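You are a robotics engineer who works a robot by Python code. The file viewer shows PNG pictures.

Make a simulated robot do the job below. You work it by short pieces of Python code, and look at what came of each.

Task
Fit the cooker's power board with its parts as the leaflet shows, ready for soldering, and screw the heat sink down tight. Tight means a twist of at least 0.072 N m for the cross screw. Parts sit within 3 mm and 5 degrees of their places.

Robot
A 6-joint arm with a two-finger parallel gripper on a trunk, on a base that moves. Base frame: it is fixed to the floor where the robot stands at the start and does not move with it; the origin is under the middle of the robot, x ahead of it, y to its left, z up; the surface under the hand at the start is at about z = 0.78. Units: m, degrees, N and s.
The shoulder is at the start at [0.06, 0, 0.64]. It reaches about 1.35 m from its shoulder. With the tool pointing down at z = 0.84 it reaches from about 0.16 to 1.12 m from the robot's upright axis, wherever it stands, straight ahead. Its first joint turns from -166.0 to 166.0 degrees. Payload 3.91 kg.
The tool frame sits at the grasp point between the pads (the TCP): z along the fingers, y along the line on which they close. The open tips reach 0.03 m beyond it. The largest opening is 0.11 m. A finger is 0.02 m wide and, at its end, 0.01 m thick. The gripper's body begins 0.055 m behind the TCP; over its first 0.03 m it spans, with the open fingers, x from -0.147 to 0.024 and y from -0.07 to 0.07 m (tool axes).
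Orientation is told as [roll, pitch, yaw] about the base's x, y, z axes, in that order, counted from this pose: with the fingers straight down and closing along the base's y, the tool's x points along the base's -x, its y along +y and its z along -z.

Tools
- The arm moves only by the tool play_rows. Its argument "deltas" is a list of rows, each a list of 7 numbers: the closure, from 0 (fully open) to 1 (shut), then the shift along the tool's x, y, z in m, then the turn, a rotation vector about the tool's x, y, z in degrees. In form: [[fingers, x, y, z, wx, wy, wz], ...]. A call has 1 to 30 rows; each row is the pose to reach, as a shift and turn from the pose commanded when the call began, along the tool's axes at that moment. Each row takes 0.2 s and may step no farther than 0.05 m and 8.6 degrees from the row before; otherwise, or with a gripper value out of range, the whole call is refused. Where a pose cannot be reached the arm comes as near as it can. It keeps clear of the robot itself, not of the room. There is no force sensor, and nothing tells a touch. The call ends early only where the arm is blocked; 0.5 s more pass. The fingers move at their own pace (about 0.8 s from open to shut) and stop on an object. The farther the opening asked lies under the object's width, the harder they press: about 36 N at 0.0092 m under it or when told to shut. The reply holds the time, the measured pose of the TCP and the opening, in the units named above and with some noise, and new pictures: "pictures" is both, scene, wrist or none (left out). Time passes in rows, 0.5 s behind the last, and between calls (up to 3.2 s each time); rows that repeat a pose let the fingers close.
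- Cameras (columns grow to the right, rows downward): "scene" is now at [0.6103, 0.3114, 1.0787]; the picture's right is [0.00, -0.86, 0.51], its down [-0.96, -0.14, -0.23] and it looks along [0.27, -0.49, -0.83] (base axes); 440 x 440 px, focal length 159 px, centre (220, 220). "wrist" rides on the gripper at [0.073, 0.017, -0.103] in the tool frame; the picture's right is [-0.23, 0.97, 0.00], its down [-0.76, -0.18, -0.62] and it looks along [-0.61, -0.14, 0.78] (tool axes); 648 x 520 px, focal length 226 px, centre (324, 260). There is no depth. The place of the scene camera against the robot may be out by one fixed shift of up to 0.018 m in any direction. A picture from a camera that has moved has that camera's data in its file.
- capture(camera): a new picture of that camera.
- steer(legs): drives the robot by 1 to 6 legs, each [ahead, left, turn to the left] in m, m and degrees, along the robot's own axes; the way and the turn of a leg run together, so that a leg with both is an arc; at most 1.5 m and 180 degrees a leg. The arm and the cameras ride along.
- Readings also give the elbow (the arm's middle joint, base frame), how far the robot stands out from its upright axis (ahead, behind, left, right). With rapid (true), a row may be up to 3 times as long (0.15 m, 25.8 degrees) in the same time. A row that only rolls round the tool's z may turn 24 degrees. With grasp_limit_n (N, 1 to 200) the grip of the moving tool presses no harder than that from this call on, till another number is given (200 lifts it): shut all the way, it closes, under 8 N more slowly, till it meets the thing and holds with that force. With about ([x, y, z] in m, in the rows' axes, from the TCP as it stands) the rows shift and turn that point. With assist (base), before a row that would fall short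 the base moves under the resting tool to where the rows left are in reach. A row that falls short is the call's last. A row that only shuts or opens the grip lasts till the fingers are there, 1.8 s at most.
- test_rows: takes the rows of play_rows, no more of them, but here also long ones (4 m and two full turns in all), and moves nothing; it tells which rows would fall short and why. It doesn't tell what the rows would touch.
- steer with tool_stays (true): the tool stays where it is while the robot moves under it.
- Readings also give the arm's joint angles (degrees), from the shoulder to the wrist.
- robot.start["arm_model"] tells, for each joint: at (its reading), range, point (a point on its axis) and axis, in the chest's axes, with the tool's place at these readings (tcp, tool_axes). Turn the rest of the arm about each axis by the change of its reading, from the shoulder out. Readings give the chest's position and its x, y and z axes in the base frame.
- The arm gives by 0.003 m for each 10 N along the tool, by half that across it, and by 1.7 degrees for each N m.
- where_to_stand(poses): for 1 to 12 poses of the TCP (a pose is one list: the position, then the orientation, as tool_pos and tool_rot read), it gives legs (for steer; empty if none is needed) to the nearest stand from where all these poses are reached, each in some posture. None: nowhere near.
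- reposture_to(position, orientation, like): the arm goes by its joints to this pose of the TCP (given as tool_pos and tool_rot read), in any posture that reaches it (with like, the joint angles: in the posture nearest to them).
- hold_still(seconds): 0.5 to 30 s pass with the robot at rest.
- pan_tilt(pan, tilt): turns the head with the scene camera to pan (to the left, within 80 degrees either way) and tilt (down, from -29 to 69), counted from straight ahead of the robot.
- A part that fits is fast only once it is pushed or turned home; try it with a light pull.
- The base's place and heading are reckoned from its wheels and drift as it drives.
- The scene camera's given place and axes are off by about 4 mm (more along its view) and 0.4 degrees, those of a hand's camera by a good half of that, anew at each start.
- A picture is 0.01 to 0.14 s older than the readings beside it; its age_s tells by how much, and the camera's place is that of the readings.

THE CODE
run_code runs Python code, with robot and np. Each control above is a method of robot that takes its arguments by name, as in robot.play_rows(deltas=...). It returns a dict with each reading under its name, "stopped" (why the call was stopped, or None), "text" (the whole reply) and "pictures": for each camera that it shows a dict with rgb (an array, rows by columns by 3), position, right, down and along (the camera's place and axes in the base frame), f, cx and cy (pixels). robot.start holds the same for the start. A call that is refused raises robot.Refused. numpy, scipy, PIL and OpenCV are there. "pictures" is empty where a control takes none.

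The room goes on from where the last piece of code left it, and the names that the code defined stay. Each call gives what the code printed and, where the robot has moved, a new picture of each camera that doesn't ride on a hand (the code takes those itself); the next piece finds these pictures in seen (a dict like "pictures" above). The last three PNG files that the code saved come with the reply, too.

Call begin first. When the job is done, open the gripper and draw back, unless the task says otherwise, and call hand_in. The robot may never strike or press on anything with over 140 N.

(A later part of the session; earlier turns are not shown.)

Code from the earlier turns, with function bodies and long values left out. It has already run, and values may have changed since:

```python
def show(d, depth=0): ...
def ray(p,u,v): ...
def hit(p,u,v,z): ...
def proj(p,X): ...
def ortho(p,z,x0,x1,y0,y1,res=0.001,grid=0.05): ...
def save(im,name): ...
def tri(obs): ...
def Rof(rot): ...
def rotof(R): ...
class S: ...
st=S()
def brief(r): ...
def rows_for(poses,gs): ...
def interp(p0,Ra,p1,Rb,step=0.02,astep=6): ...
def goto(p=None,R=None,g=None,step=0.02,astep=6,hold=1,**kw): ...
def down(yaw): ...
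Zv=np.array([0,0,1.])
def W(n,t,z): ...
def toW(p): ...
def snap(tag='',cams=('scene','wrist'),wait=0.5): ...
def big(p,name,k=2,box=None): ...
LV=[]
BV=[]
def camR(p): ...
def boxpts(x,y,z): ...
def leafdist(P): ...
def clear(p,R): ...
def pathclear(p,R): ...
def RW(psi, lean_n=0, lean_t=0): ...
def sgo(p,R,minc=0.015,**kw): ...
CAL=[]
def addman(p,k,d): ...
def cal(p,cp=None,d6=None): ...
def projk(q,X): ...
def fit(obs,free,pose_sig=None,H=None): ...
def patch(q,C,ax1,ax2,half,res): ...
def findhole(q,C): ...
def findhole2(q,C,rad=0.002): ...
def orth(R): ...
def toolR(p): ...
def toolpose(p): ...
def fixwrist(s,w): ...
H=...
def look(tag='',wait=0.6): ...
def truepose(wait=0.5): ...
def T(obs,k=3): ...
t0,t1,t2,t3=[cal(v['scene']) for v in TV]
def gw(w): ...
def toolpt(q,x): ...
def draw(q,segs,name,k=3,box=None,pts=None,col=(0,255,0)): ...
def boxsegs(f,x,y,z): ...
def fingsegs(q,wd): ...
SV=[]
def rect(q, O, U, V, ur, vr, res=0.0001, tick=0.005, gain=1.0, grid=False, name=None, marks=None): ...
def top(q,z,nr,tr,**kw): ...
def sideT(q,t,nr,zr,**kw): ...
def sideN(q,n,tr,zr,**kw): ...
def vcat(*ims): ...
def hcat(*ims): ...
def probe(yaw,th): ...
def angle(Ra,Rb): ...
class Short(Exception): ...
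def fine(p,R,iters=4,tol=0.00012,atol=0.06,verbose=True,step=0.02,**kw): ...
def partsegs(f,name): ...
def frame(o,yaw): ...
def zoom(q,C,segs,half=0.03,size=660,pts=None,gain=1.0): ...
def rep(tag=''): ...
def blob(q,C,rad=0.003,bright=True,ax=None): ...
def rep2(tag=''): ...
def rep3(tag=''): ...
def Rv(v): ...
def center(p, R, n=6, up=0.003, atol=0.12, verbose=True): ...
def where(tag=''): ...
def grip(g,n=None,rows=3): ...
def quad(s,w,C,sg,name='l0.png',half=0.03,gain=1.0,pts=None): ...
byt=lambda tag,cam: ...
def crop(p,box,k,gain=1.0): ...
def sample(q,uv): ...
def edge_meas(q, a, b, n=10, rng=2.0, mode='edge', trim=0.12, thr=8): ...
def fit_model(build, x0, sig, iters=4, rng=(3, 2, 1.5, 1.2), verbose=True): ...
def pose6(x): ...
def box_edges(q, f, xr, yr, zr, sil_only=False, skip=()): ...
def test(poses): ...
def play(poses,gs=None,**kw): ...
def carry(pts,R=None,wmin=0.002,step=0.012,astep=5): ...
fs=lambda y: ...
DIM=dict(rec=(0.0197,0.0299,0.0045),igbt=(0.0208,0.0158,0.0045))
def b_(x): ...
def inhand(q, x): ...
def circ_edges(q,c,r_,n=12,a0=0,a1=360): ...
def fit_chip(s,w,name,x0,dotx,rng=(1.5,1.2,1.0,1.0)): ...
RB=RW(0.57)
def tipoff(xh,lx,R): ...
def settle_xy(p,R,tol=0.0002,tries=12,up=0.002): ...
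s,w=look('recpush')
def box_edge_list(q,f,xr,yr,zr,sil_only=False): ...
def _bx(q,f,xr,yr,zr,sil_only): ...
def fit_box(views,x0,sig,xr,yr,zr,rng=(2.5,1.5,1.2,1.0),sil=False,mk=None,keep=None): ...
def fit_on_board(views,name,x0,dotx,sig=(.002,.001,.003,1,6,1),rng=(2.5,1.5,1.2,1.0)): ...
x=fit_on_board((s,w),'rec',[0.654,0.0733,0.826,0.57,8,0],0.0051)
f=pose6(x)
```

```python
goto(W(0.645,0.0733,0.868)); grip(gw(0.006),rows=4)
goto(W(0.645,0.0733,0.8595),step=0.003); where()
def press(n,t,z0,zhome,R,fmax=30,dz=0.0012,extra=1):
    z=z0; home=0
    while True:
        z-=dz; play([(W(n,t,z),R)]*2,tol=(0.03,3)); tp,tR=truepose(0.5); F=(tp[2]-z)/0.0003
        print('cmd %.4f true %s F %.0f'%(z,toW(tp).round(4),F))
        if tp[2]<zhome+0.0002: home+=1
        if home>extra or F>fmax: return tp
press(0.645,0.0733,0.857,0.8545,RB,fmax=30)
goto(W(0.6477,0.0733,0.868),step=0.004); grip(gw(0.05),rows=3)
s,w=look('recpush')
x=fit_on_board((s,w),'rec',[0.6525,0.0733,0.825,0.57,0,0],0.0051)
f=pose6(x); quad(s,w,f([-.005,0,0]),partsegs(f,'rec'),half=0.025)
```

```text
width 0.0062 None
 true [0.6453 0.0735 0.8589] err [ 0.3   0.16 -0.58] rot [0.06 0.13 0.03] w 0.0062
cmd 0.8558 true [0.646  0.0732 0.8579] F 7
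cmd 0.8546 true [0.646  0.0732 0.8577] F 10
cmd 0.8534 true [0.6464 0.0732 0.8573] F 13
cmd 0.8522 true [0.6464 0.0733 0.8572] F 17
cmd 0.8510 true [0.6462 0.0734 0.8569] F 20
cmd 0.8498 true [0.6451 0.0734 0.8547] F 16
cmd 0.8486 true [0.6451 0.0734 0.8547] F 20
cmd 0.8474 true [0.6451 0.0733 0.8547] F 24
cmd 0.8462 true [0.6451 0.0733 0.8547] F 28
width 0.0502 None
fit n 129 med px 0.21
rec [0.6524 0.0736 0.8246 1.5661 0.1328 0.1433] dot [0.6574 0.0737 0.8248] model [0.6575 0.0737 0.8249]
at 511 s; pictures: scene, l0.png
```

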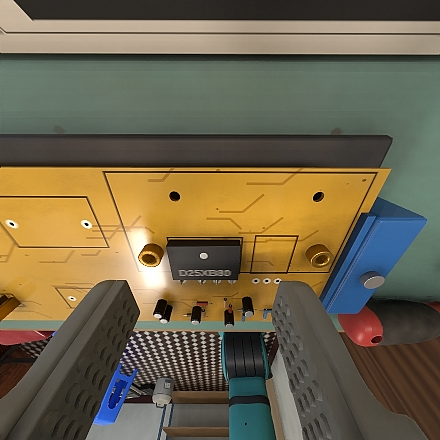

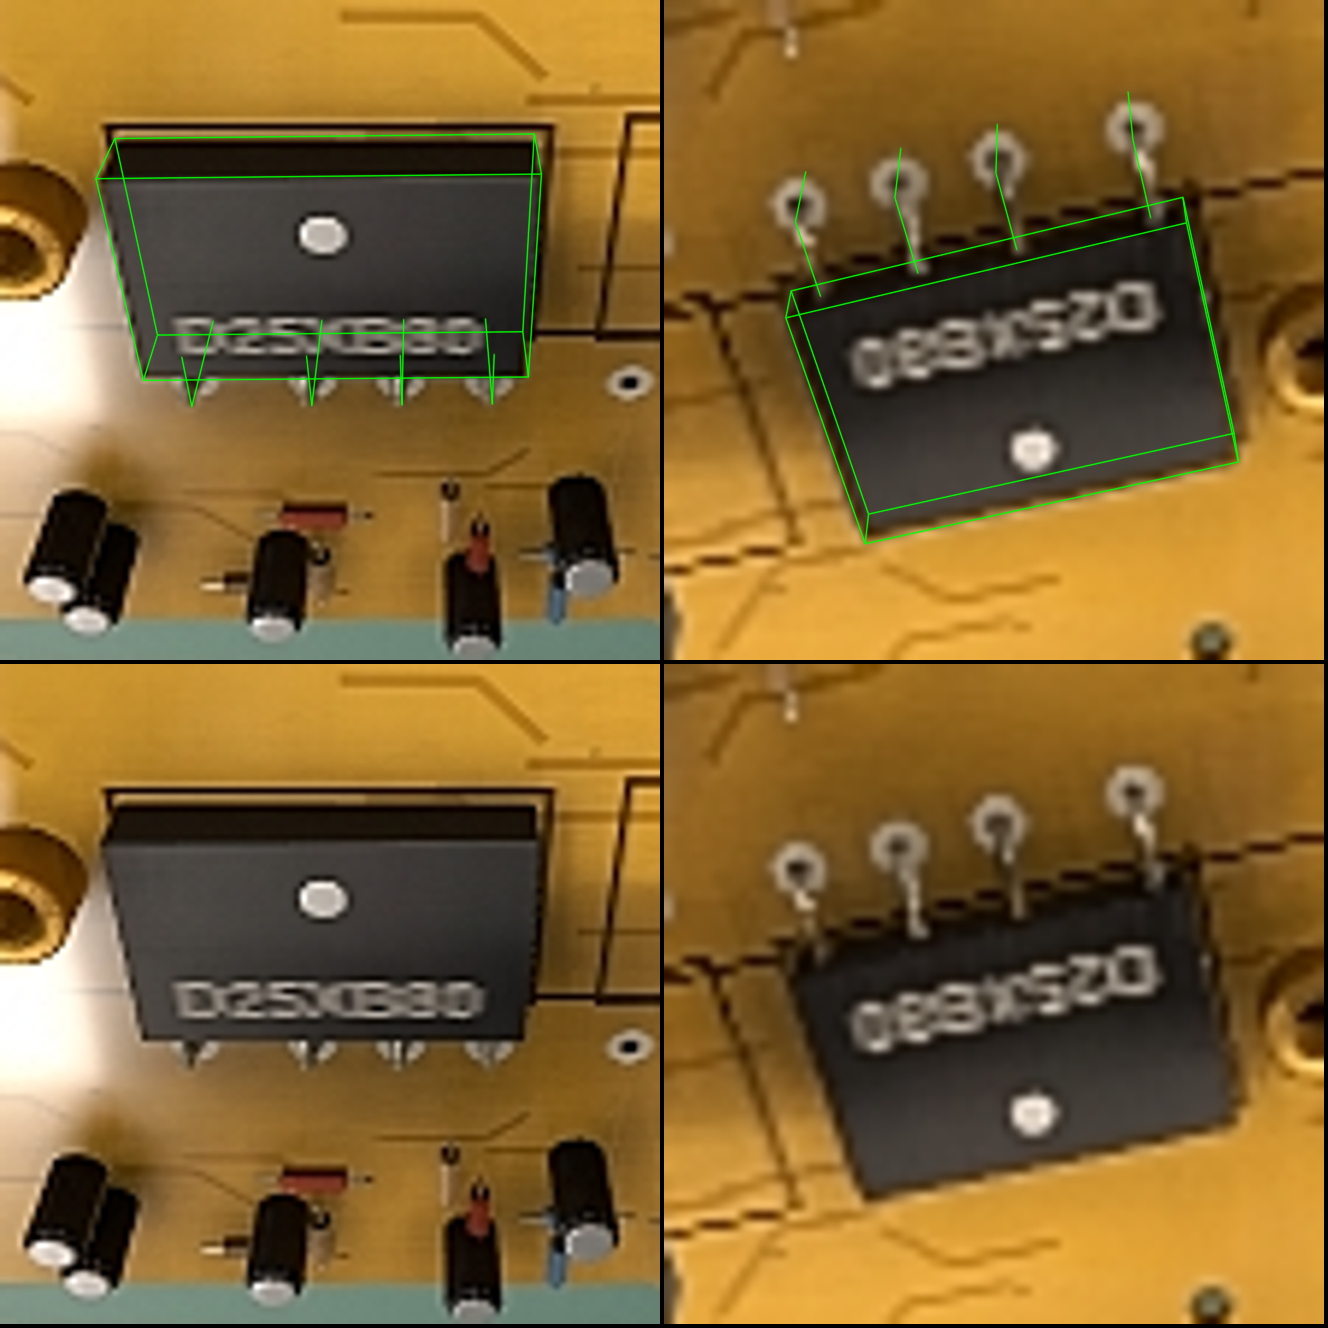

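```python
goto(W(0.6477,0.0733,0.91))
save(hcat(sideN(t2,0.8115,(-0.175,-0.115),(0.785,0.85)),sideN(t1,0.8115,(-0.175,-0.115),(0.785,0.85))),'l0.png')
q=SV[2][0]
sgo(W(0.62,-0.05,0.93),RW(0),step=0.03)
sgo(W(0.70,-0.20,0.93),RW(90),astep=8,step=0.03,g=gw(0.024))
sgo(W(0.782,-0.1897,0.88),RW(90))
s,w=look('igbt'); big(s,'l1.png',2); big(w,'l2.png',1.5)
```

```text
Traceback (most recent call last):
  File "code52", line 7, in <module>
    sgo(W(0.782,-0.1897,0.88),RW(90))
    ~~~^^^^^^^^^^^^^^^^^^^^^^^^^^^^^^
  File "code12", line 22, in sgo
    assert c[0]>minc, ('too near leaflet',c)
           ^^^^^^^^^
AssertionError: ('too near leaflet', array([0.0097, 0.85  ]))
at 517 s; pictures: scene, l0.png
```

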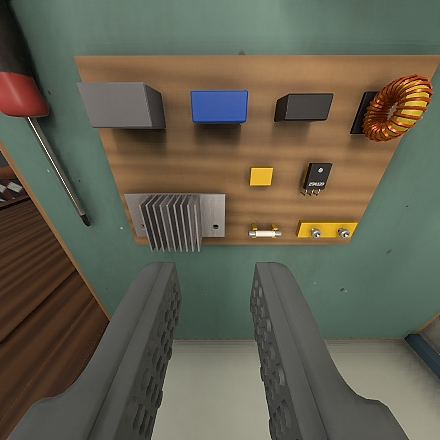

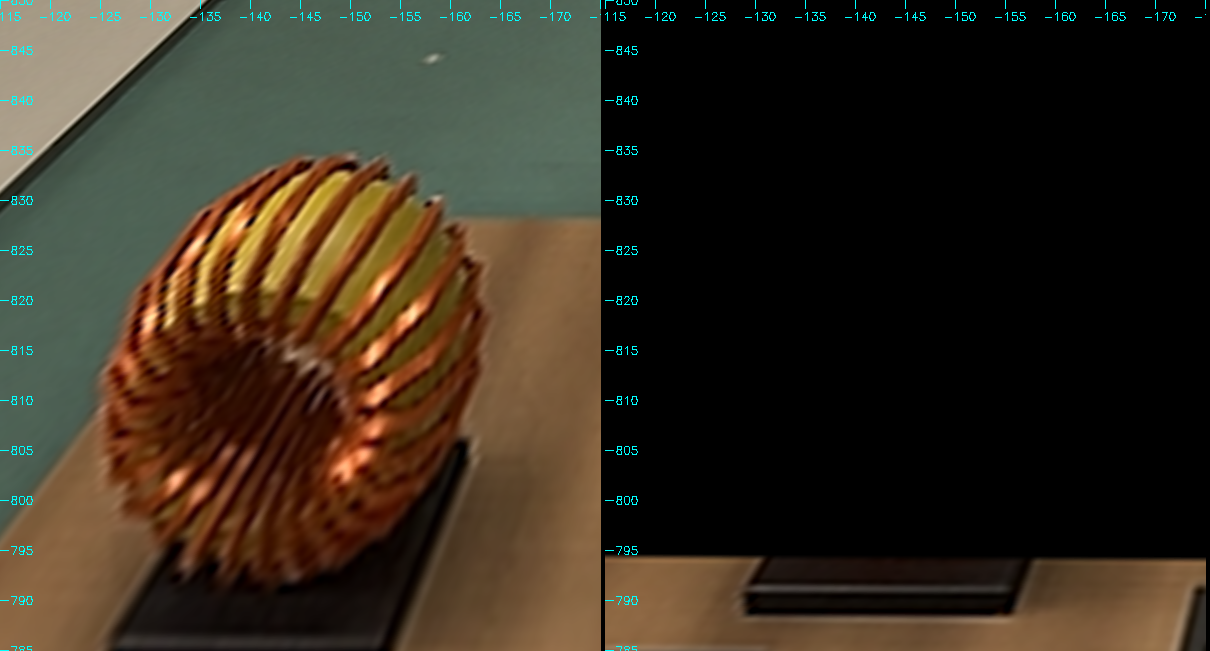

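```python
a,b,c=[cal(v['scene']) for v in LV]
for nm,ob in dict(TL=[(a,354,205),(b,20,207)],TR=[(b,1275,207),(c,945,204)],BL=[(a,436,973),(b,195,974)],BR=[(b,1113,968),(c,873,963)]).items(): print(nm,T(ob))
print('foot',T([(t3,155,233),(t3,155,233)]) if 0 else toW(hit(t3,155/3,233/3,0.784)),toW(hit(t3,160/3,905/3,0.784)),toW(hit(t2,145/3,628/3,0.786)))
```

```text
TL (array([0.8758, 0.3562, 1.0452]), 0.2)
TR (array([ 0.8798, -0.0627,  1.0455]), 0.4)
BL (array([0.7269, 0.3561, 0.7851]), 0.1)
BR (array([ 0.7308, -0.0658,  0.784 ]), 0.1)
foot [ 0.9214 -0.0645  0.784 ] [ 0.7335 -0.0664  0.784 ] [ 0.7301 -0.0647  0.786 ]
at 517 s; pictures: none, as the robot has not moved
```

```python
def sgo(p,R,minc=0.007,**kw):
    c=pathclear(p,R)
    assert c[0]>min(minc,0.007), ('too near leaflet',c)
    return goto(p,R,**kw)
sgo(W(0.782,-0.1915,0.88),RW(90)); I1=look('igbt')
center(W(0.782,-0.1915,0.848),RW(90),n=4,atol=0.2); I2=look('igbt')
x=fit_on_board(I2,'igbt',[0.782,-0.1887,0.8074,90,0,0],0.0056,sig=(.002,.002,.002,2,1,1))
def b_(y):
    f=pose6([y[0],y[1],y[2],y[3],0,0]); return [(q,f(np.array(a)*[y[4],y[5],y[6]]),f(np.array(b)*[y[4],y[5],y[6]]),m) for q,a,b,m in E_]
E_=sum([_bx(q,lambda y:pose6(x)(np.array(y)*[.0208,.0158,.0045]),(-.5,.5),(-.5,.5),(-1,0),False) for q in I1+I2+(t2,t3)],[])
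y=fit_model(b_,[*x[:4],.0208,.0158,.0045],[.001,.001,.001,1,.001,.001,.001]); print(y.round(5))
f=pose6([*y[:4],0,0]); quad(*I2,f([-.004,0,0]),partsegs(f,'igbt'),half=0.02); xig=y
```

```text
bias [ 0.69 -0.13 -0.65] [ 0.22 -0.02 -0.05] sd [0.24 0.07 0.16] [0.03 0.1  0.22]
  final [ 0.33 -0.23  0.18] [-0.2   0.03 -0.04] tries 10
fit n 136 med px 0.15
igbt [ 0.7818 -0.1886  0.8074 89.9243 -0.4135  0.1634] dot [ 0.7818 -0.1831  0.8078] model [ 0.7818 -0.183   0.8078]
fit n 365 med px 0.14
[ 0.7819 -0.1885  0.8075 90.026   0.0206  0.0158  0.0042]
at 542 s; pictures: scene, l0.png
```

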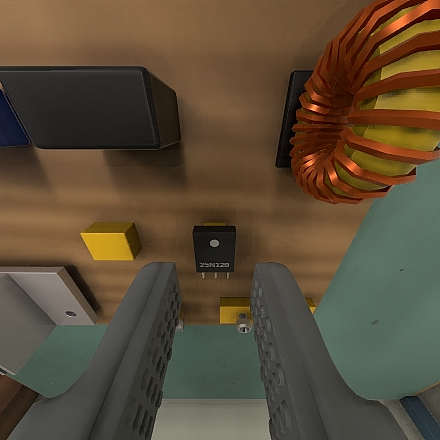

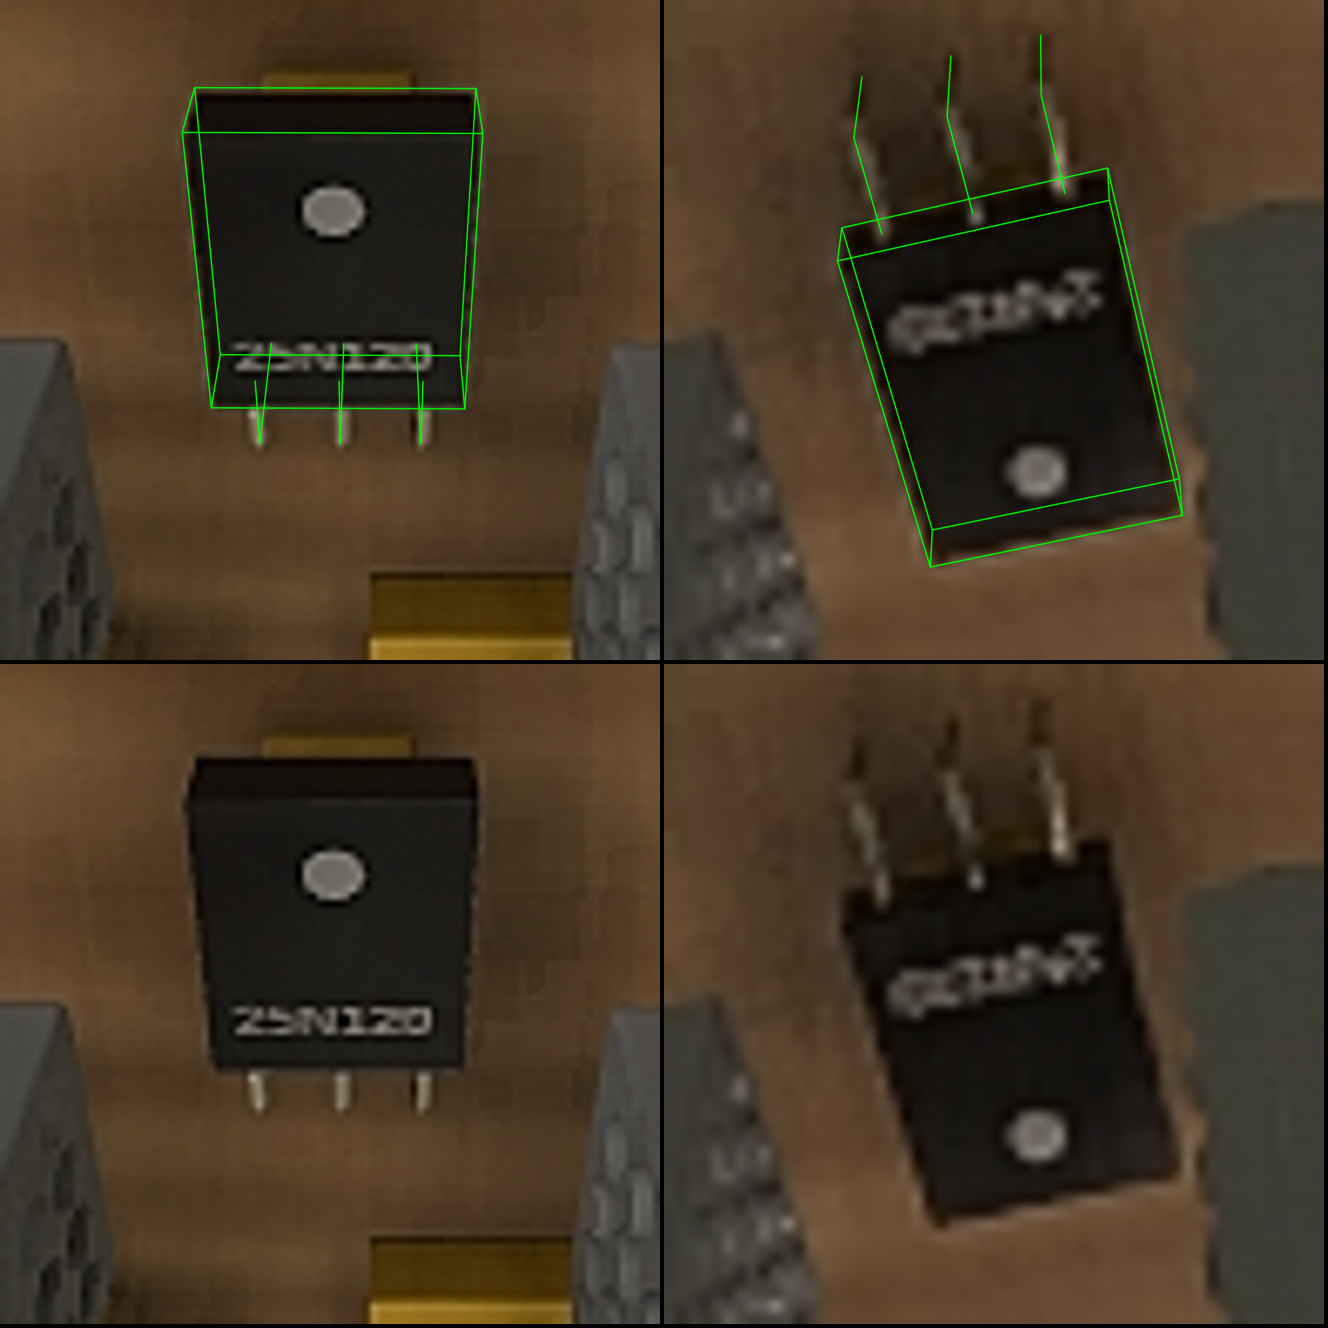

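```python
DIM['igbt']=(0.0207,0.0158,0.0044)
G=W(0.7819,-0.1905,0.8338)
goto(G,step=0.003); tp,tR=where()
for i in range(4):
    if abs(tp[2]-G[2])<0.00025: break
    play([(G+Zv*0.002,st.R)]*2+[(G,st.R)]*2); tp,tR=where()
grip(1.0,20,rows=5)
goto(G+Zv*0.01,step=0.003); robot.hold_still(seconds=2)
s,w=look('ig'); xi=fit_chip(s,w,'igbt',[-0.002,0,0.0254,0,0,0],0.0055)
carry([W(0.7819,-0.1925,0.87),W(0.70,-0.1925,0.872)],wmin=0.01)
carry([(W(0.66,-0.16,0.872),RW(45)),(W(0.63,-0.07,0.875),RW(0.57)),W(0.635,0.0,0.882),W(0.651,0.0433,0.88),W(0.651,0.0433,0.866)],RB,wmin=0.01)
s,w=look('ighover'); xi=fit_chip(s,w,'igbt',xi,0.0055); fh=inhand(s,xi)
quad(s,w,fh([-.006,0,-.003]),partsegs(fh,'igbt'),half=0.022)
```

```text
true [ 0.782  -0.1908  0.834 ] err [ 0.12 -0.28  0.18] rot [-0.2   0.03 -0.05] w 0.0237
width 0.0153 None
fit n 49 med px 0.13
dot in tool [-7.83 -0.11 26.71] model [-7.8   0.   26.61] [array([-0.1, -0. ]), array([-0.1,  0. ])]
in hand [-2.3  -0.12 26.76] [0.05 1.55 0.1 ]
 at [ 0.782 -0.191  0.871] w 0.0153
 at [ 0.7   -0.193  0.872] w 0.0153
 at [ 0.66  -0.16   0.873] w 0.0153
 at [ 0.63  -0.07   0.875] w 0.0153
 at [0.634 0.    0.881] w 0.0153
 at [0.651 0.044 0.88 ] w 0.0153
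 at [0.651 0.044 0.866] w 0.0153
fit n 50 med px 0.13
dot in tool [-7.94 -0.12 26.74] model [-7.83 -0.11 26.75] [array([-0.1, -0. ]), array([-0.,  0.])]
in hand [-2.33 -0.12 27.03] [0.05 0.16 0.19]
at 562 s; pictures: scene, l0.png
```

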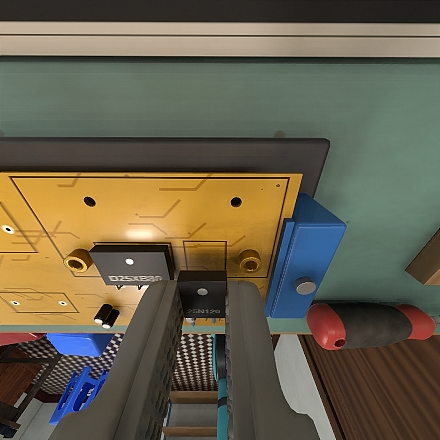

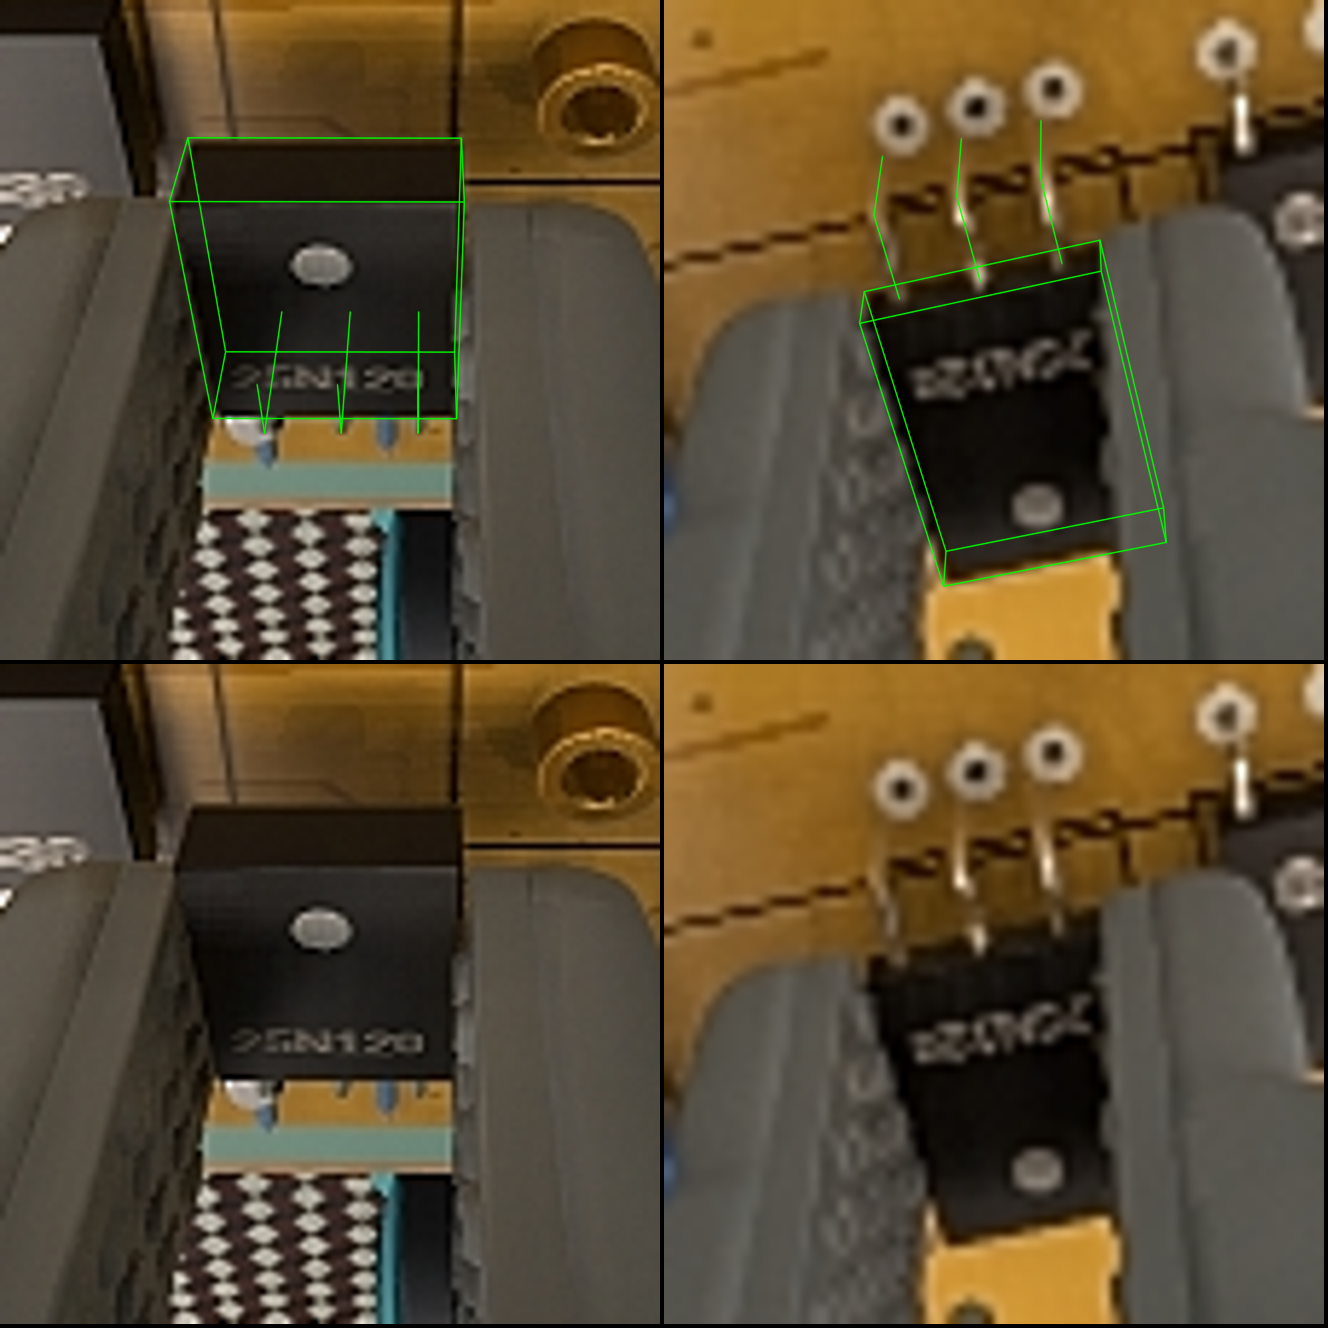

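```python
xi[3]=xi[5]=0; xi[4]=0.4
P0=H['i2']-tipoff(xi,-.0165,RB); print(toW(P0))
center(P0+Zv*0.0025,RB,n=8,atol=0.2)
settle_xy(P0+Zv*0.0012,RB,tol=0.00025)
play([(P0-Zv*0.0013,RB)]*2); where()
s,w=look('igin'); x2=fit_chip(s,w,'igbt',xi,0.0055); fh=inhand(s,x2)
print('tip',toW(fh([-.0165,0,-.0115])),toW(H['i2']))
quad(s,w,fh([-.008,0,-.003]),partsegs(fh,'igbt'),half=0.022,pts=[H[k] for k in ('i1','i2','i3')])
```

```text
[0.651  0.0436 0.8584]
  bias [-0.62 -0.28 -0.16] [-0.17 -0.06  0.14] sd [0.34 0.29 0.25] [0.11 0.15 0.03]
  final [-0.13  0.51 -0.57] [-0.05  0.   -0.16] tries 6
   [0.03 0.35 0.04]   [ 0.01 -0.28  0.07]   [ 0.31 -0.07  0.03]   [ 0.5  -0.13  0.13]   [-0.04  0.12 -0.26]
 true [0.651  0.0437 0.8575] err [-0.02  0.18  0.46] rot [-0.14  0.05 -0.11] w 0.0153
fit n 49 med px 0.2
dot in tool [-7.91 -0.15 26.74] model [-7.82 -0.12 26.78] [array([-0.1, -0. ]), array([-0.,  0.])]
in hand [-2.32 -0.15 27.06] [0.04 0.21 0.06]
tip [0.6367 0.0434 0.8191] [0.6367 0.0433 0.82  ]
at 593 s; pictures: scene, l0.png
```

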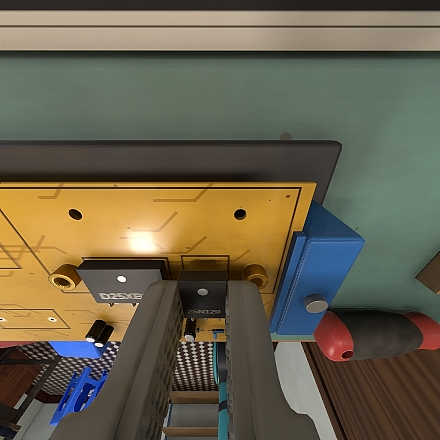

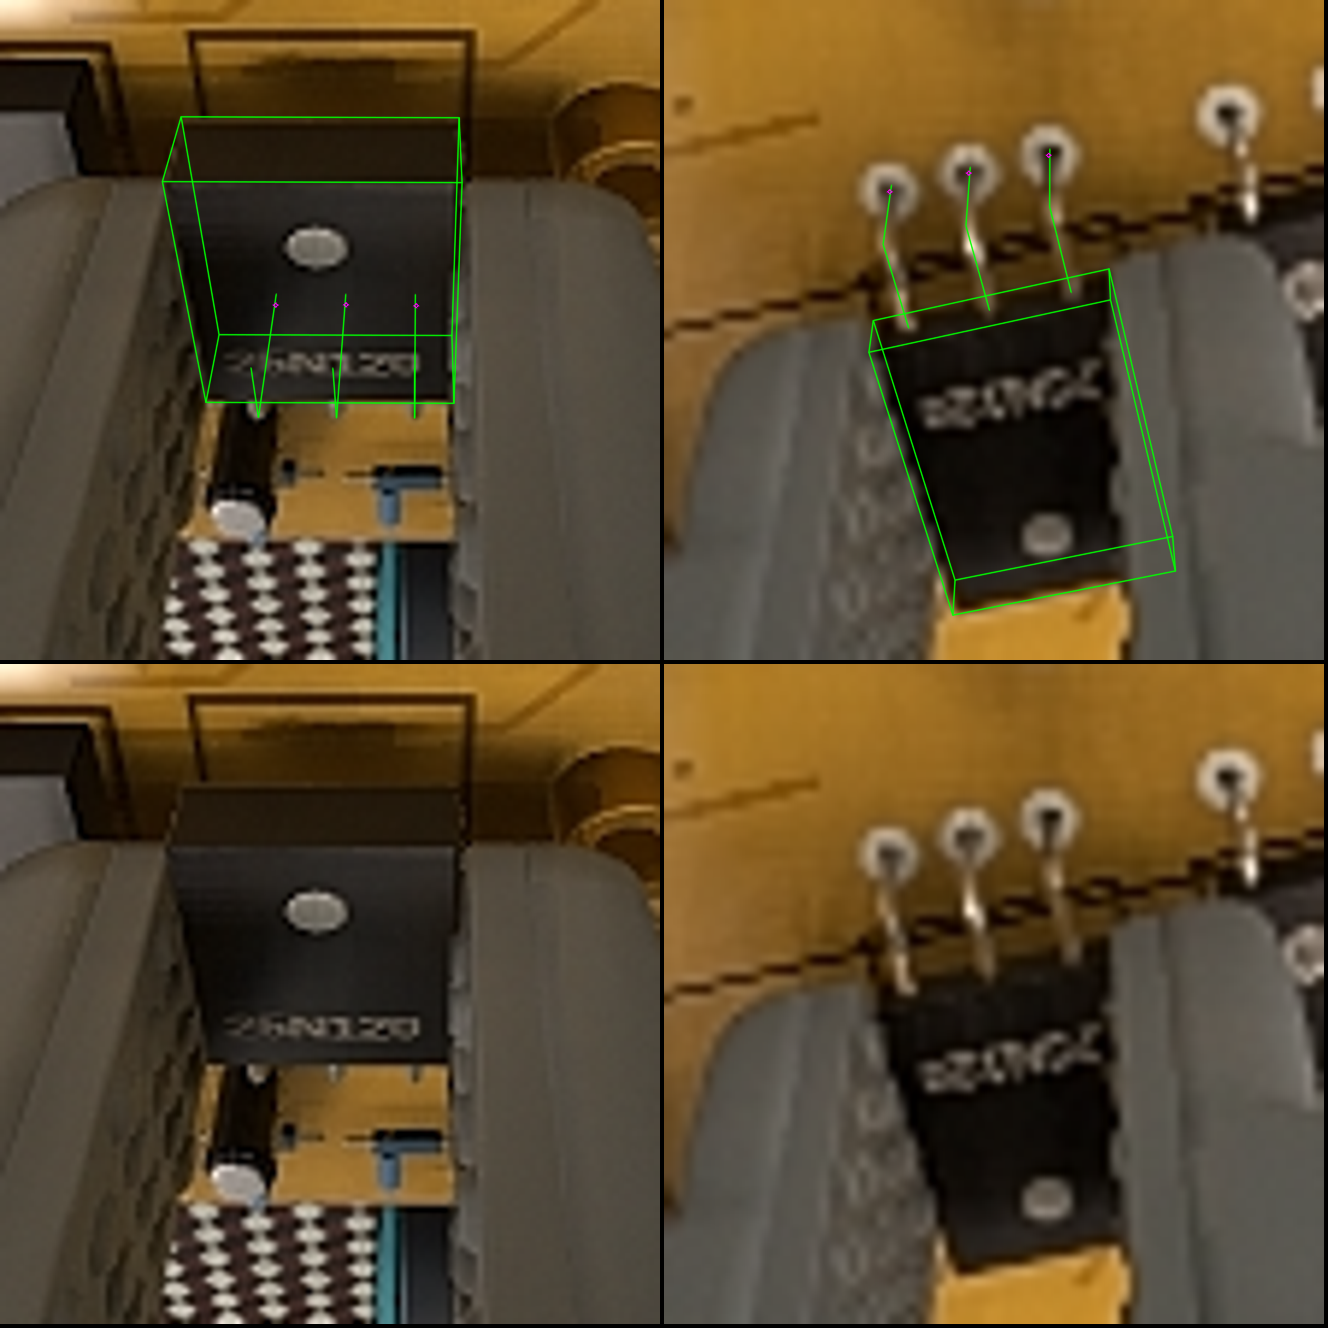

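```python
p=st.p.copy()
for z in (0.8558,0.8546):
    p[2]=z; play([(p.copy(),RB)]*2); where()
s,w=look('igin'); x2=fit_chip(s,w,'igbt',xi,0.0055); fh=inhand(s,x2)
print('tip',toW(fh([-.0165,0,-.0115])))
p[2]=0.8563; play([(p.copy(),RB)]*2)
grip(gw(0.022),rows=4)
goto(st.p+Zv*0.012,step=0.004); grip(gw(0.04),rows=3)
s,w=look('igrel')
X,res=tri([(q,*projk(q,blob(q,W(0.659,0.0434,0.828),0.0035))) for q in (s,w)]); print('dot',toW(X),res)
x=fit_on_board((s,w),'igbt',[0.654,0.0434,0.828,0.57,4,0],0.0055)
f=pose6(x); quad(s,w,f([-.005,0,0]),partsegs(f,'igbt'),half=0.025)
```

```text
true [0.6509 0.0437 0.8567] err [-0.03  0.16  0.87] rot [-0.14  0.07 -0.1 ] w 0.0153
 true [0.6509 0.0437 0.856 ] err [-0.03  0.17  1.37] rot [-0.13  0.08 -0.11] w 0.0153
fit n 50 med px 0.19
dot in tool [-7.9  -0.14 26.76] model [-7.8  -0.12 26.8 ] [array([-0.1, -0. ]), array([-0.1,  0. ])]
in hand [-2.3  -0.14 27.08] [0.03 0.17 0.03]
tip [0.6367 0.0434 0.8175]
width 0.0222 None
width 0.0403 None
dot [0.6588 0.0436 0.8291] [array([-0., -0.]), array([-0.,  0.])]
fit n 125 med px 0.21
igbt [ 0.655   0.0432  0.8283 -0.2329 10.9506  0.4262] dot [0.6588 0.0436 0.8291] model [0.6604 0.0432 0.8275]
at 600 s; pictures: scene, l0.png
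```

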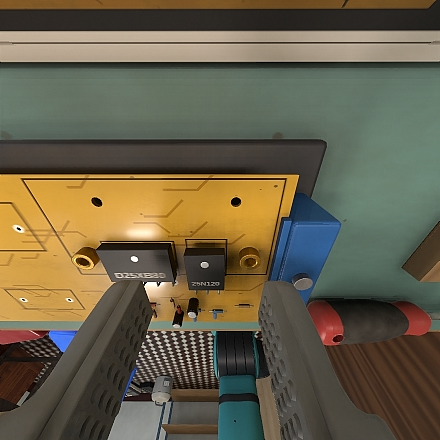

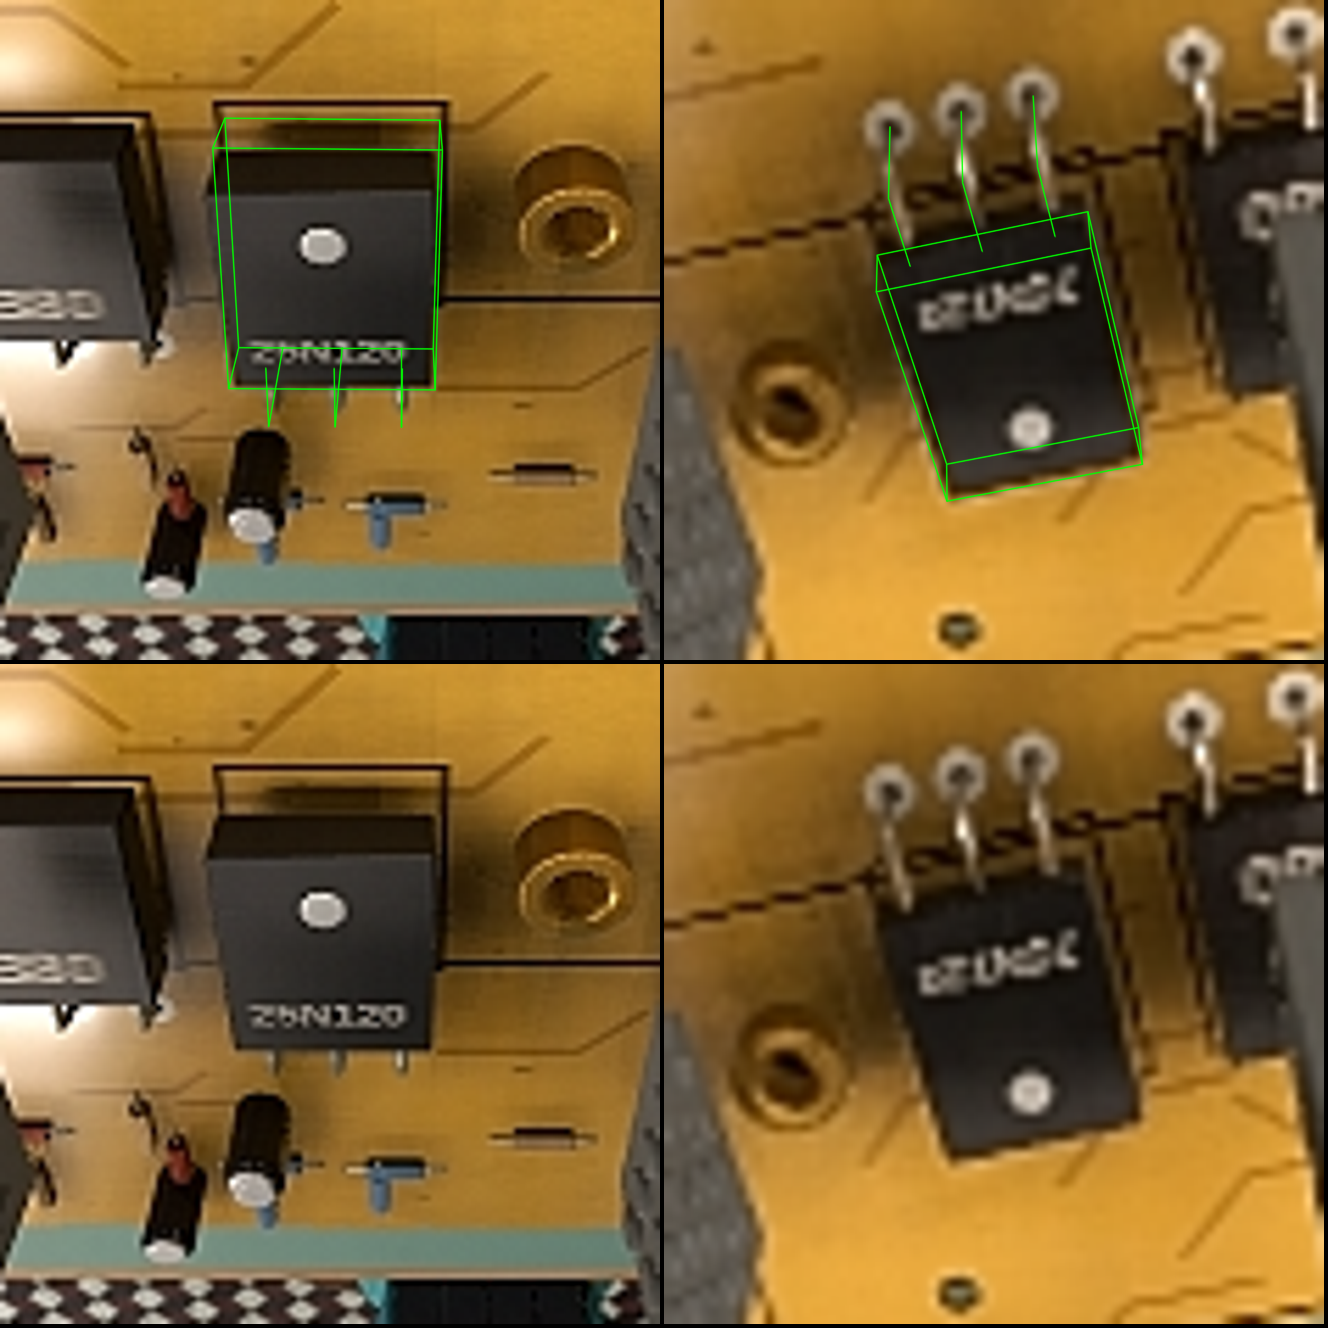

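```python
def press(n,t,z0,zhome,R,fmax=30,dz=0.0012,fmin=0,extra=1):
    z=z0; home=0
    while True:
        z-=dz; play([(W(n,t,z),R)]*2,tol=(0.03,3)); tp,tR=truepose(0.5); F=(tp[2]-z)/0.0003
        print('cmd %.4f true %s F %.0f'%(z,toW(tp).round(4),F))
        if tp[2]<zhome+0.0004 and F>fmin: home+=1
        if home>extra or F>fmax: return tp
goto(W(0.646,0.0434,0.868)); grip(gw(0.001),rows=5)
goto(W(0.646,0.0434,0.8605),step=0.003); where()
press(0.646,0.0434,0.859,0.8546,RB,fmax=32,fmin=12)
goto(W(0.6477,0.0434,0.868),step=0.004); grip(gw(0.05),rows=3)
s,w=look('igpush')
x=fit_on_board((s,w),'igbt',[0.6532,0.0434,0.8246,0.57,0,0],0.0055,rng=(1.5,1.2,1,1))
f=pose6(x); quad(s,w,f([-.005,0,0]),partsegs(f,'igbt'),half=0.025)
```

```text
width 0.0 None
 true [0.6459 0.0437 0.8602] err [-0.14  0.34 -0.25] rot [-0.19  0.05 -0.17] w 0.0
cmd 0.8578 true [0.6462 0.0435 0.8589] F 4
cmd 0.8566 true [0.6468 0.0436 0.8583] F 6
cmd 0.8554 true [0.6469 0.0436 0.8577] F 8
cmd 0.8542 true [0.647  0.0436 0.8575] F 11
cmd 0.8530 true [0.6466 0.0435 0.8565] F 12
cmd 0.8518 true [0.6458 0.0435 0.8547] F 10
cmd 0.8506 true [0.6457 0.0433 0.8547] F 14
cmd 0.8494 true [0.6458 0.0434 0.8547] F 18
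width 0.0502 None
fit n 134 med px 0.19
igbt [0.6533 0.0434 0.8247 1.2943 0.0327 0.2657] dot [0.6587 0.0436 0.8248] model [0.6588 0.0435 0.825 ]
at 616 s; pictures: scene, l0.png
```

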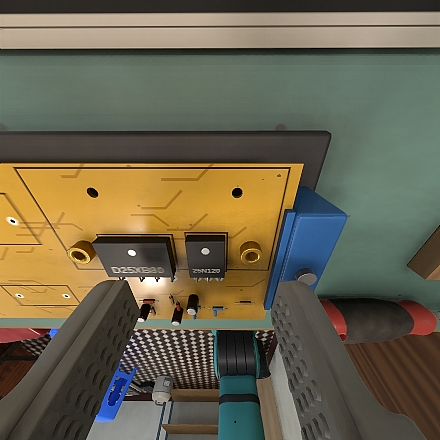

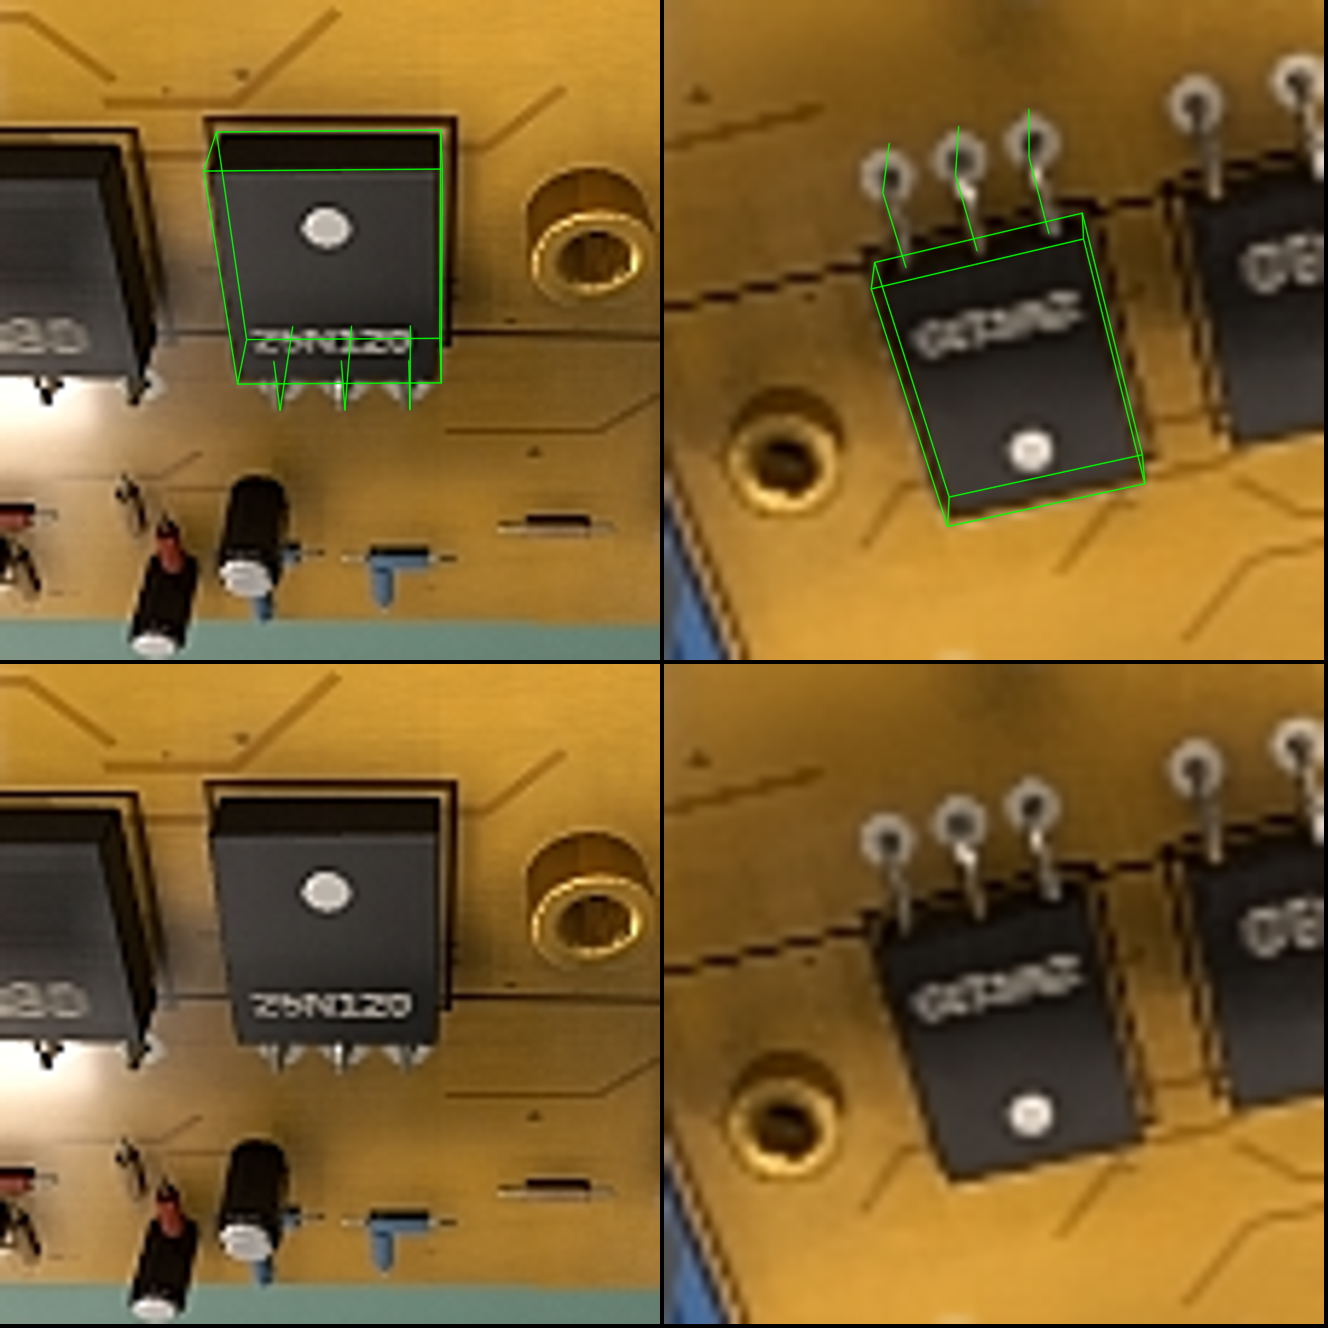

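```python
PEG=[]
for uv in ((92,192),(237,192)):
    c=hit(s,*uv,0.82); cs=[toW(blob(q,c,0.0032,bright=False)) for q in [s,cal(CAL[6]['scene']),cal(BV[0]['scene']),cal(CAL[9]['scene'])]]
    print(np.round(cs,4)); PEG.append(W(*np.median(cs,0)))
im=top(s,0.82,(0.67,0.695),(0.02,0.095))
goto(W(0.6477,0.0434,0.91))
sgo(W(0.62,-0.08,0.93),RW(0),step=0.03)
sgo(W(0.662,-0.2283,0.92),RW(90),astep=8,step=0.03,g=gw(0.056))
K1=look('hs')
center(W(0.662,-0.2283,0.875),RW(90),n=4,atol=0.2); K2=look('hs')
def hs_segs(f):
    sg=boxsegs(f,(-.023,.023),(-.045,.045),(0,-.004))+boxsegs(f,(-.023,.023),(-.0217,.0217),(0,.0235))
    for y in (-.036,.036):
        P=[f([-.0105+.0028*np.cos(a),y+.0028*np.sin(a),0]) for a in np.linspace(0,2*np.pi,13)]; sg+=list(zip(P[:-1],P[1:]))
    return sg
f=pose6([0.662,-0.2283,0.803,90,0,0])
save(im,'l1.png'); quad(*K2,f([0,0,0.005]),hs_segs(f),half=0.055)
```

```text
[[0.6813 0.0836 0.82  ]
 [0.6813 0.084  0.82  ]
 [0.6812 0.0837 0.82  ]
 [0.6814 0.0839 0.82  ]]
[[0.6819 0.0318 0.82  ]
 [0.6818 0.0321 0.82  ]
 [0.6818 0.0318 0.82  ]
 [0.682  0.0317 0.82  ]]
  bias [-0.53  0.02 -0.2 ] [-0.   -0.02 -0.15] sd [0.24 0.43 0.3 ] [0.07 0.13 0.06]
  final [ 0.06  0.06 -0.71] [ 0.12 -0.05 -0.07] tries 1
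at 632 s; pictures: scene, l1.png, l0.png
```

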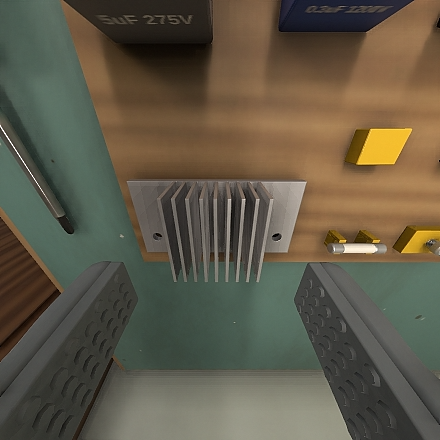

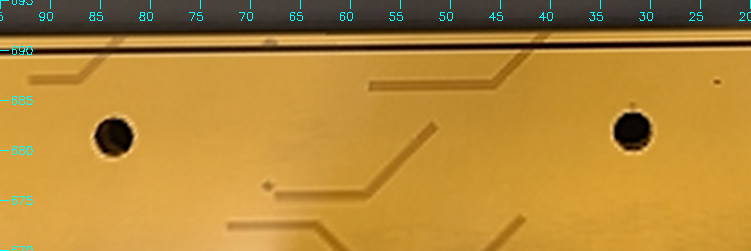

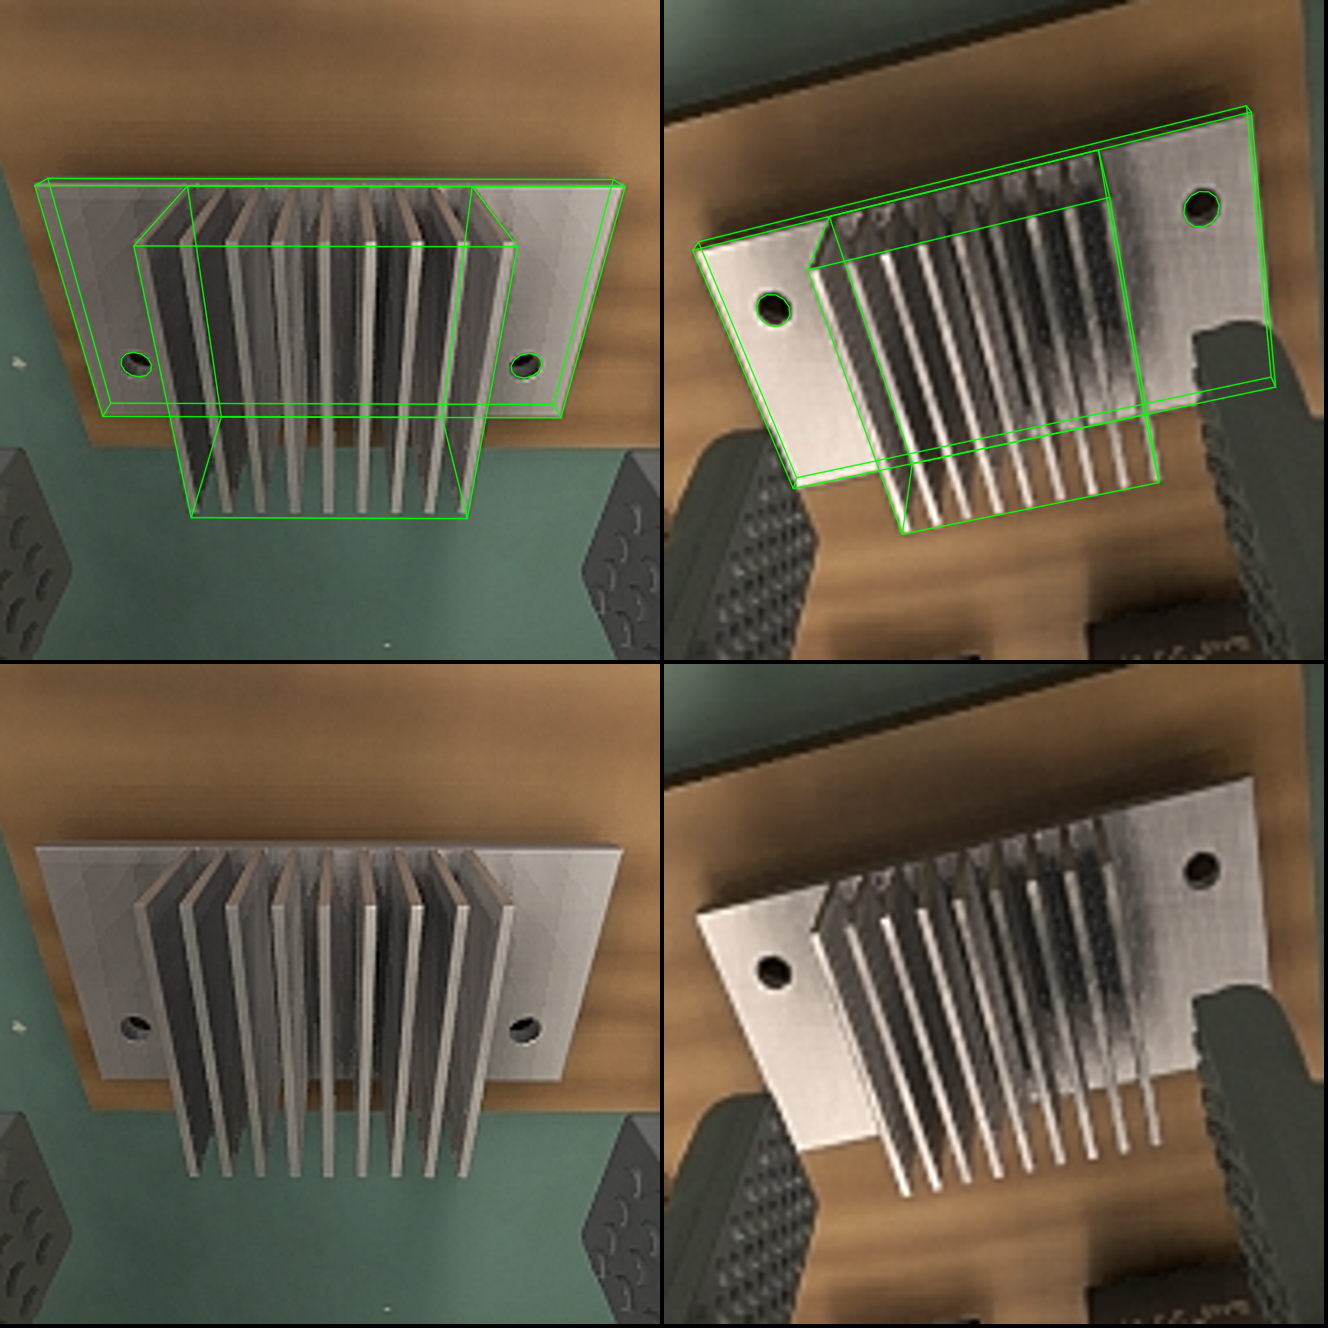

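```python
def fit_hs(views,x0,mk,sig,rng=(2,1.5,1.2,1.0)):
    E=[]
    f0=mk(x0)
    for q in views:
        if q['cam']=='scene': E+=[(q,[.023,-.045,-.004],[.023,.045,-.004],'edge')]
        else: E+=[(q,[-.023,-.045,0],[-.023,-.025,0],'edge'),(q,[-.023,.025,0],[-.023,.045,0],'edge')]
        for sg_ in (1,-1):
            if q['cam']=='wrist':
                E+=[(q,[-.023,sg_*.045,0],[-.005,sg_*.045,0],'edge')]
            else: E+=[(q,[.023,sg_*.045,0],[.012,sg_*.045,0],'edge')]
    def b_(x):
        f=mk(x); return [(q,f(a),f(b),m) for q,a,b,m in E]
    return fit_model(b_,x0,sig,rng=rng)
for y in (-.036,.036):
    c=f([-.0105,y,0]); print([toW(blob(q,c,0.0042,bright=False)).round(5) for q in (K1[1],K2[1],t1,t2)[:3 if y>0 else 4]])
x=fit_box(K1+K2,[0.662,-0.2283,0.803,90,0,0],[.001,.001,.001,1,.5,.5],(-.0229,.0229),(-.0449,.0449),(-.004,0),rng=(1.5,1.2,1,1)); print(x.round(5))
G=W(0.662,-0.2283,0.838); goto(G,step=0.005); where()
grip(1.0,28,rows=6)
goto(G+Zv*0.02,step=0.002); where()
goto(G+Zv*0.045,step=0.004)
s,w=look('hsup'); xs=np.array([0,0,0.035,0,0,0.]); fh=inhand(s,xs)
quad(s,w,fh([0,0,0.0]),hs_segs(fh),half=0.055)
```

```text
[array([ 0.6977, -0.2391,  0.803 ]), array([ 0.6977, -0.2391,  0.803 ]), array([ 0.6976, -0.2387,  0.803 ]), array([ 0.698 , -0.2388,  0.803 ])]
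[array([ 0.6259, -0.2391,  0.803 ]), array([ 0.6259, -0.2392,  0.803 ]), array([ 0.6259, -0.2388,  0.803 ])]
fit n 179 med px 0.15
[ 0.6617 -0.228   0.8029 90.1563  0.7357 -0.2668]
 true [ 0.6625 -0.2284  0.8373] err [ 0.53 -0.11 -0.71] rot [ 0.12 -0.05 -0.07] w 0.0564
width 0.0434 None
 true [ 0.6623 -0.2282  0.8571] err [ 0.33  0.06 -0.91] rot [ 0.13  0.05 -0.07] w 0.0434
at 642 s; pictures: scene, l0.png
```

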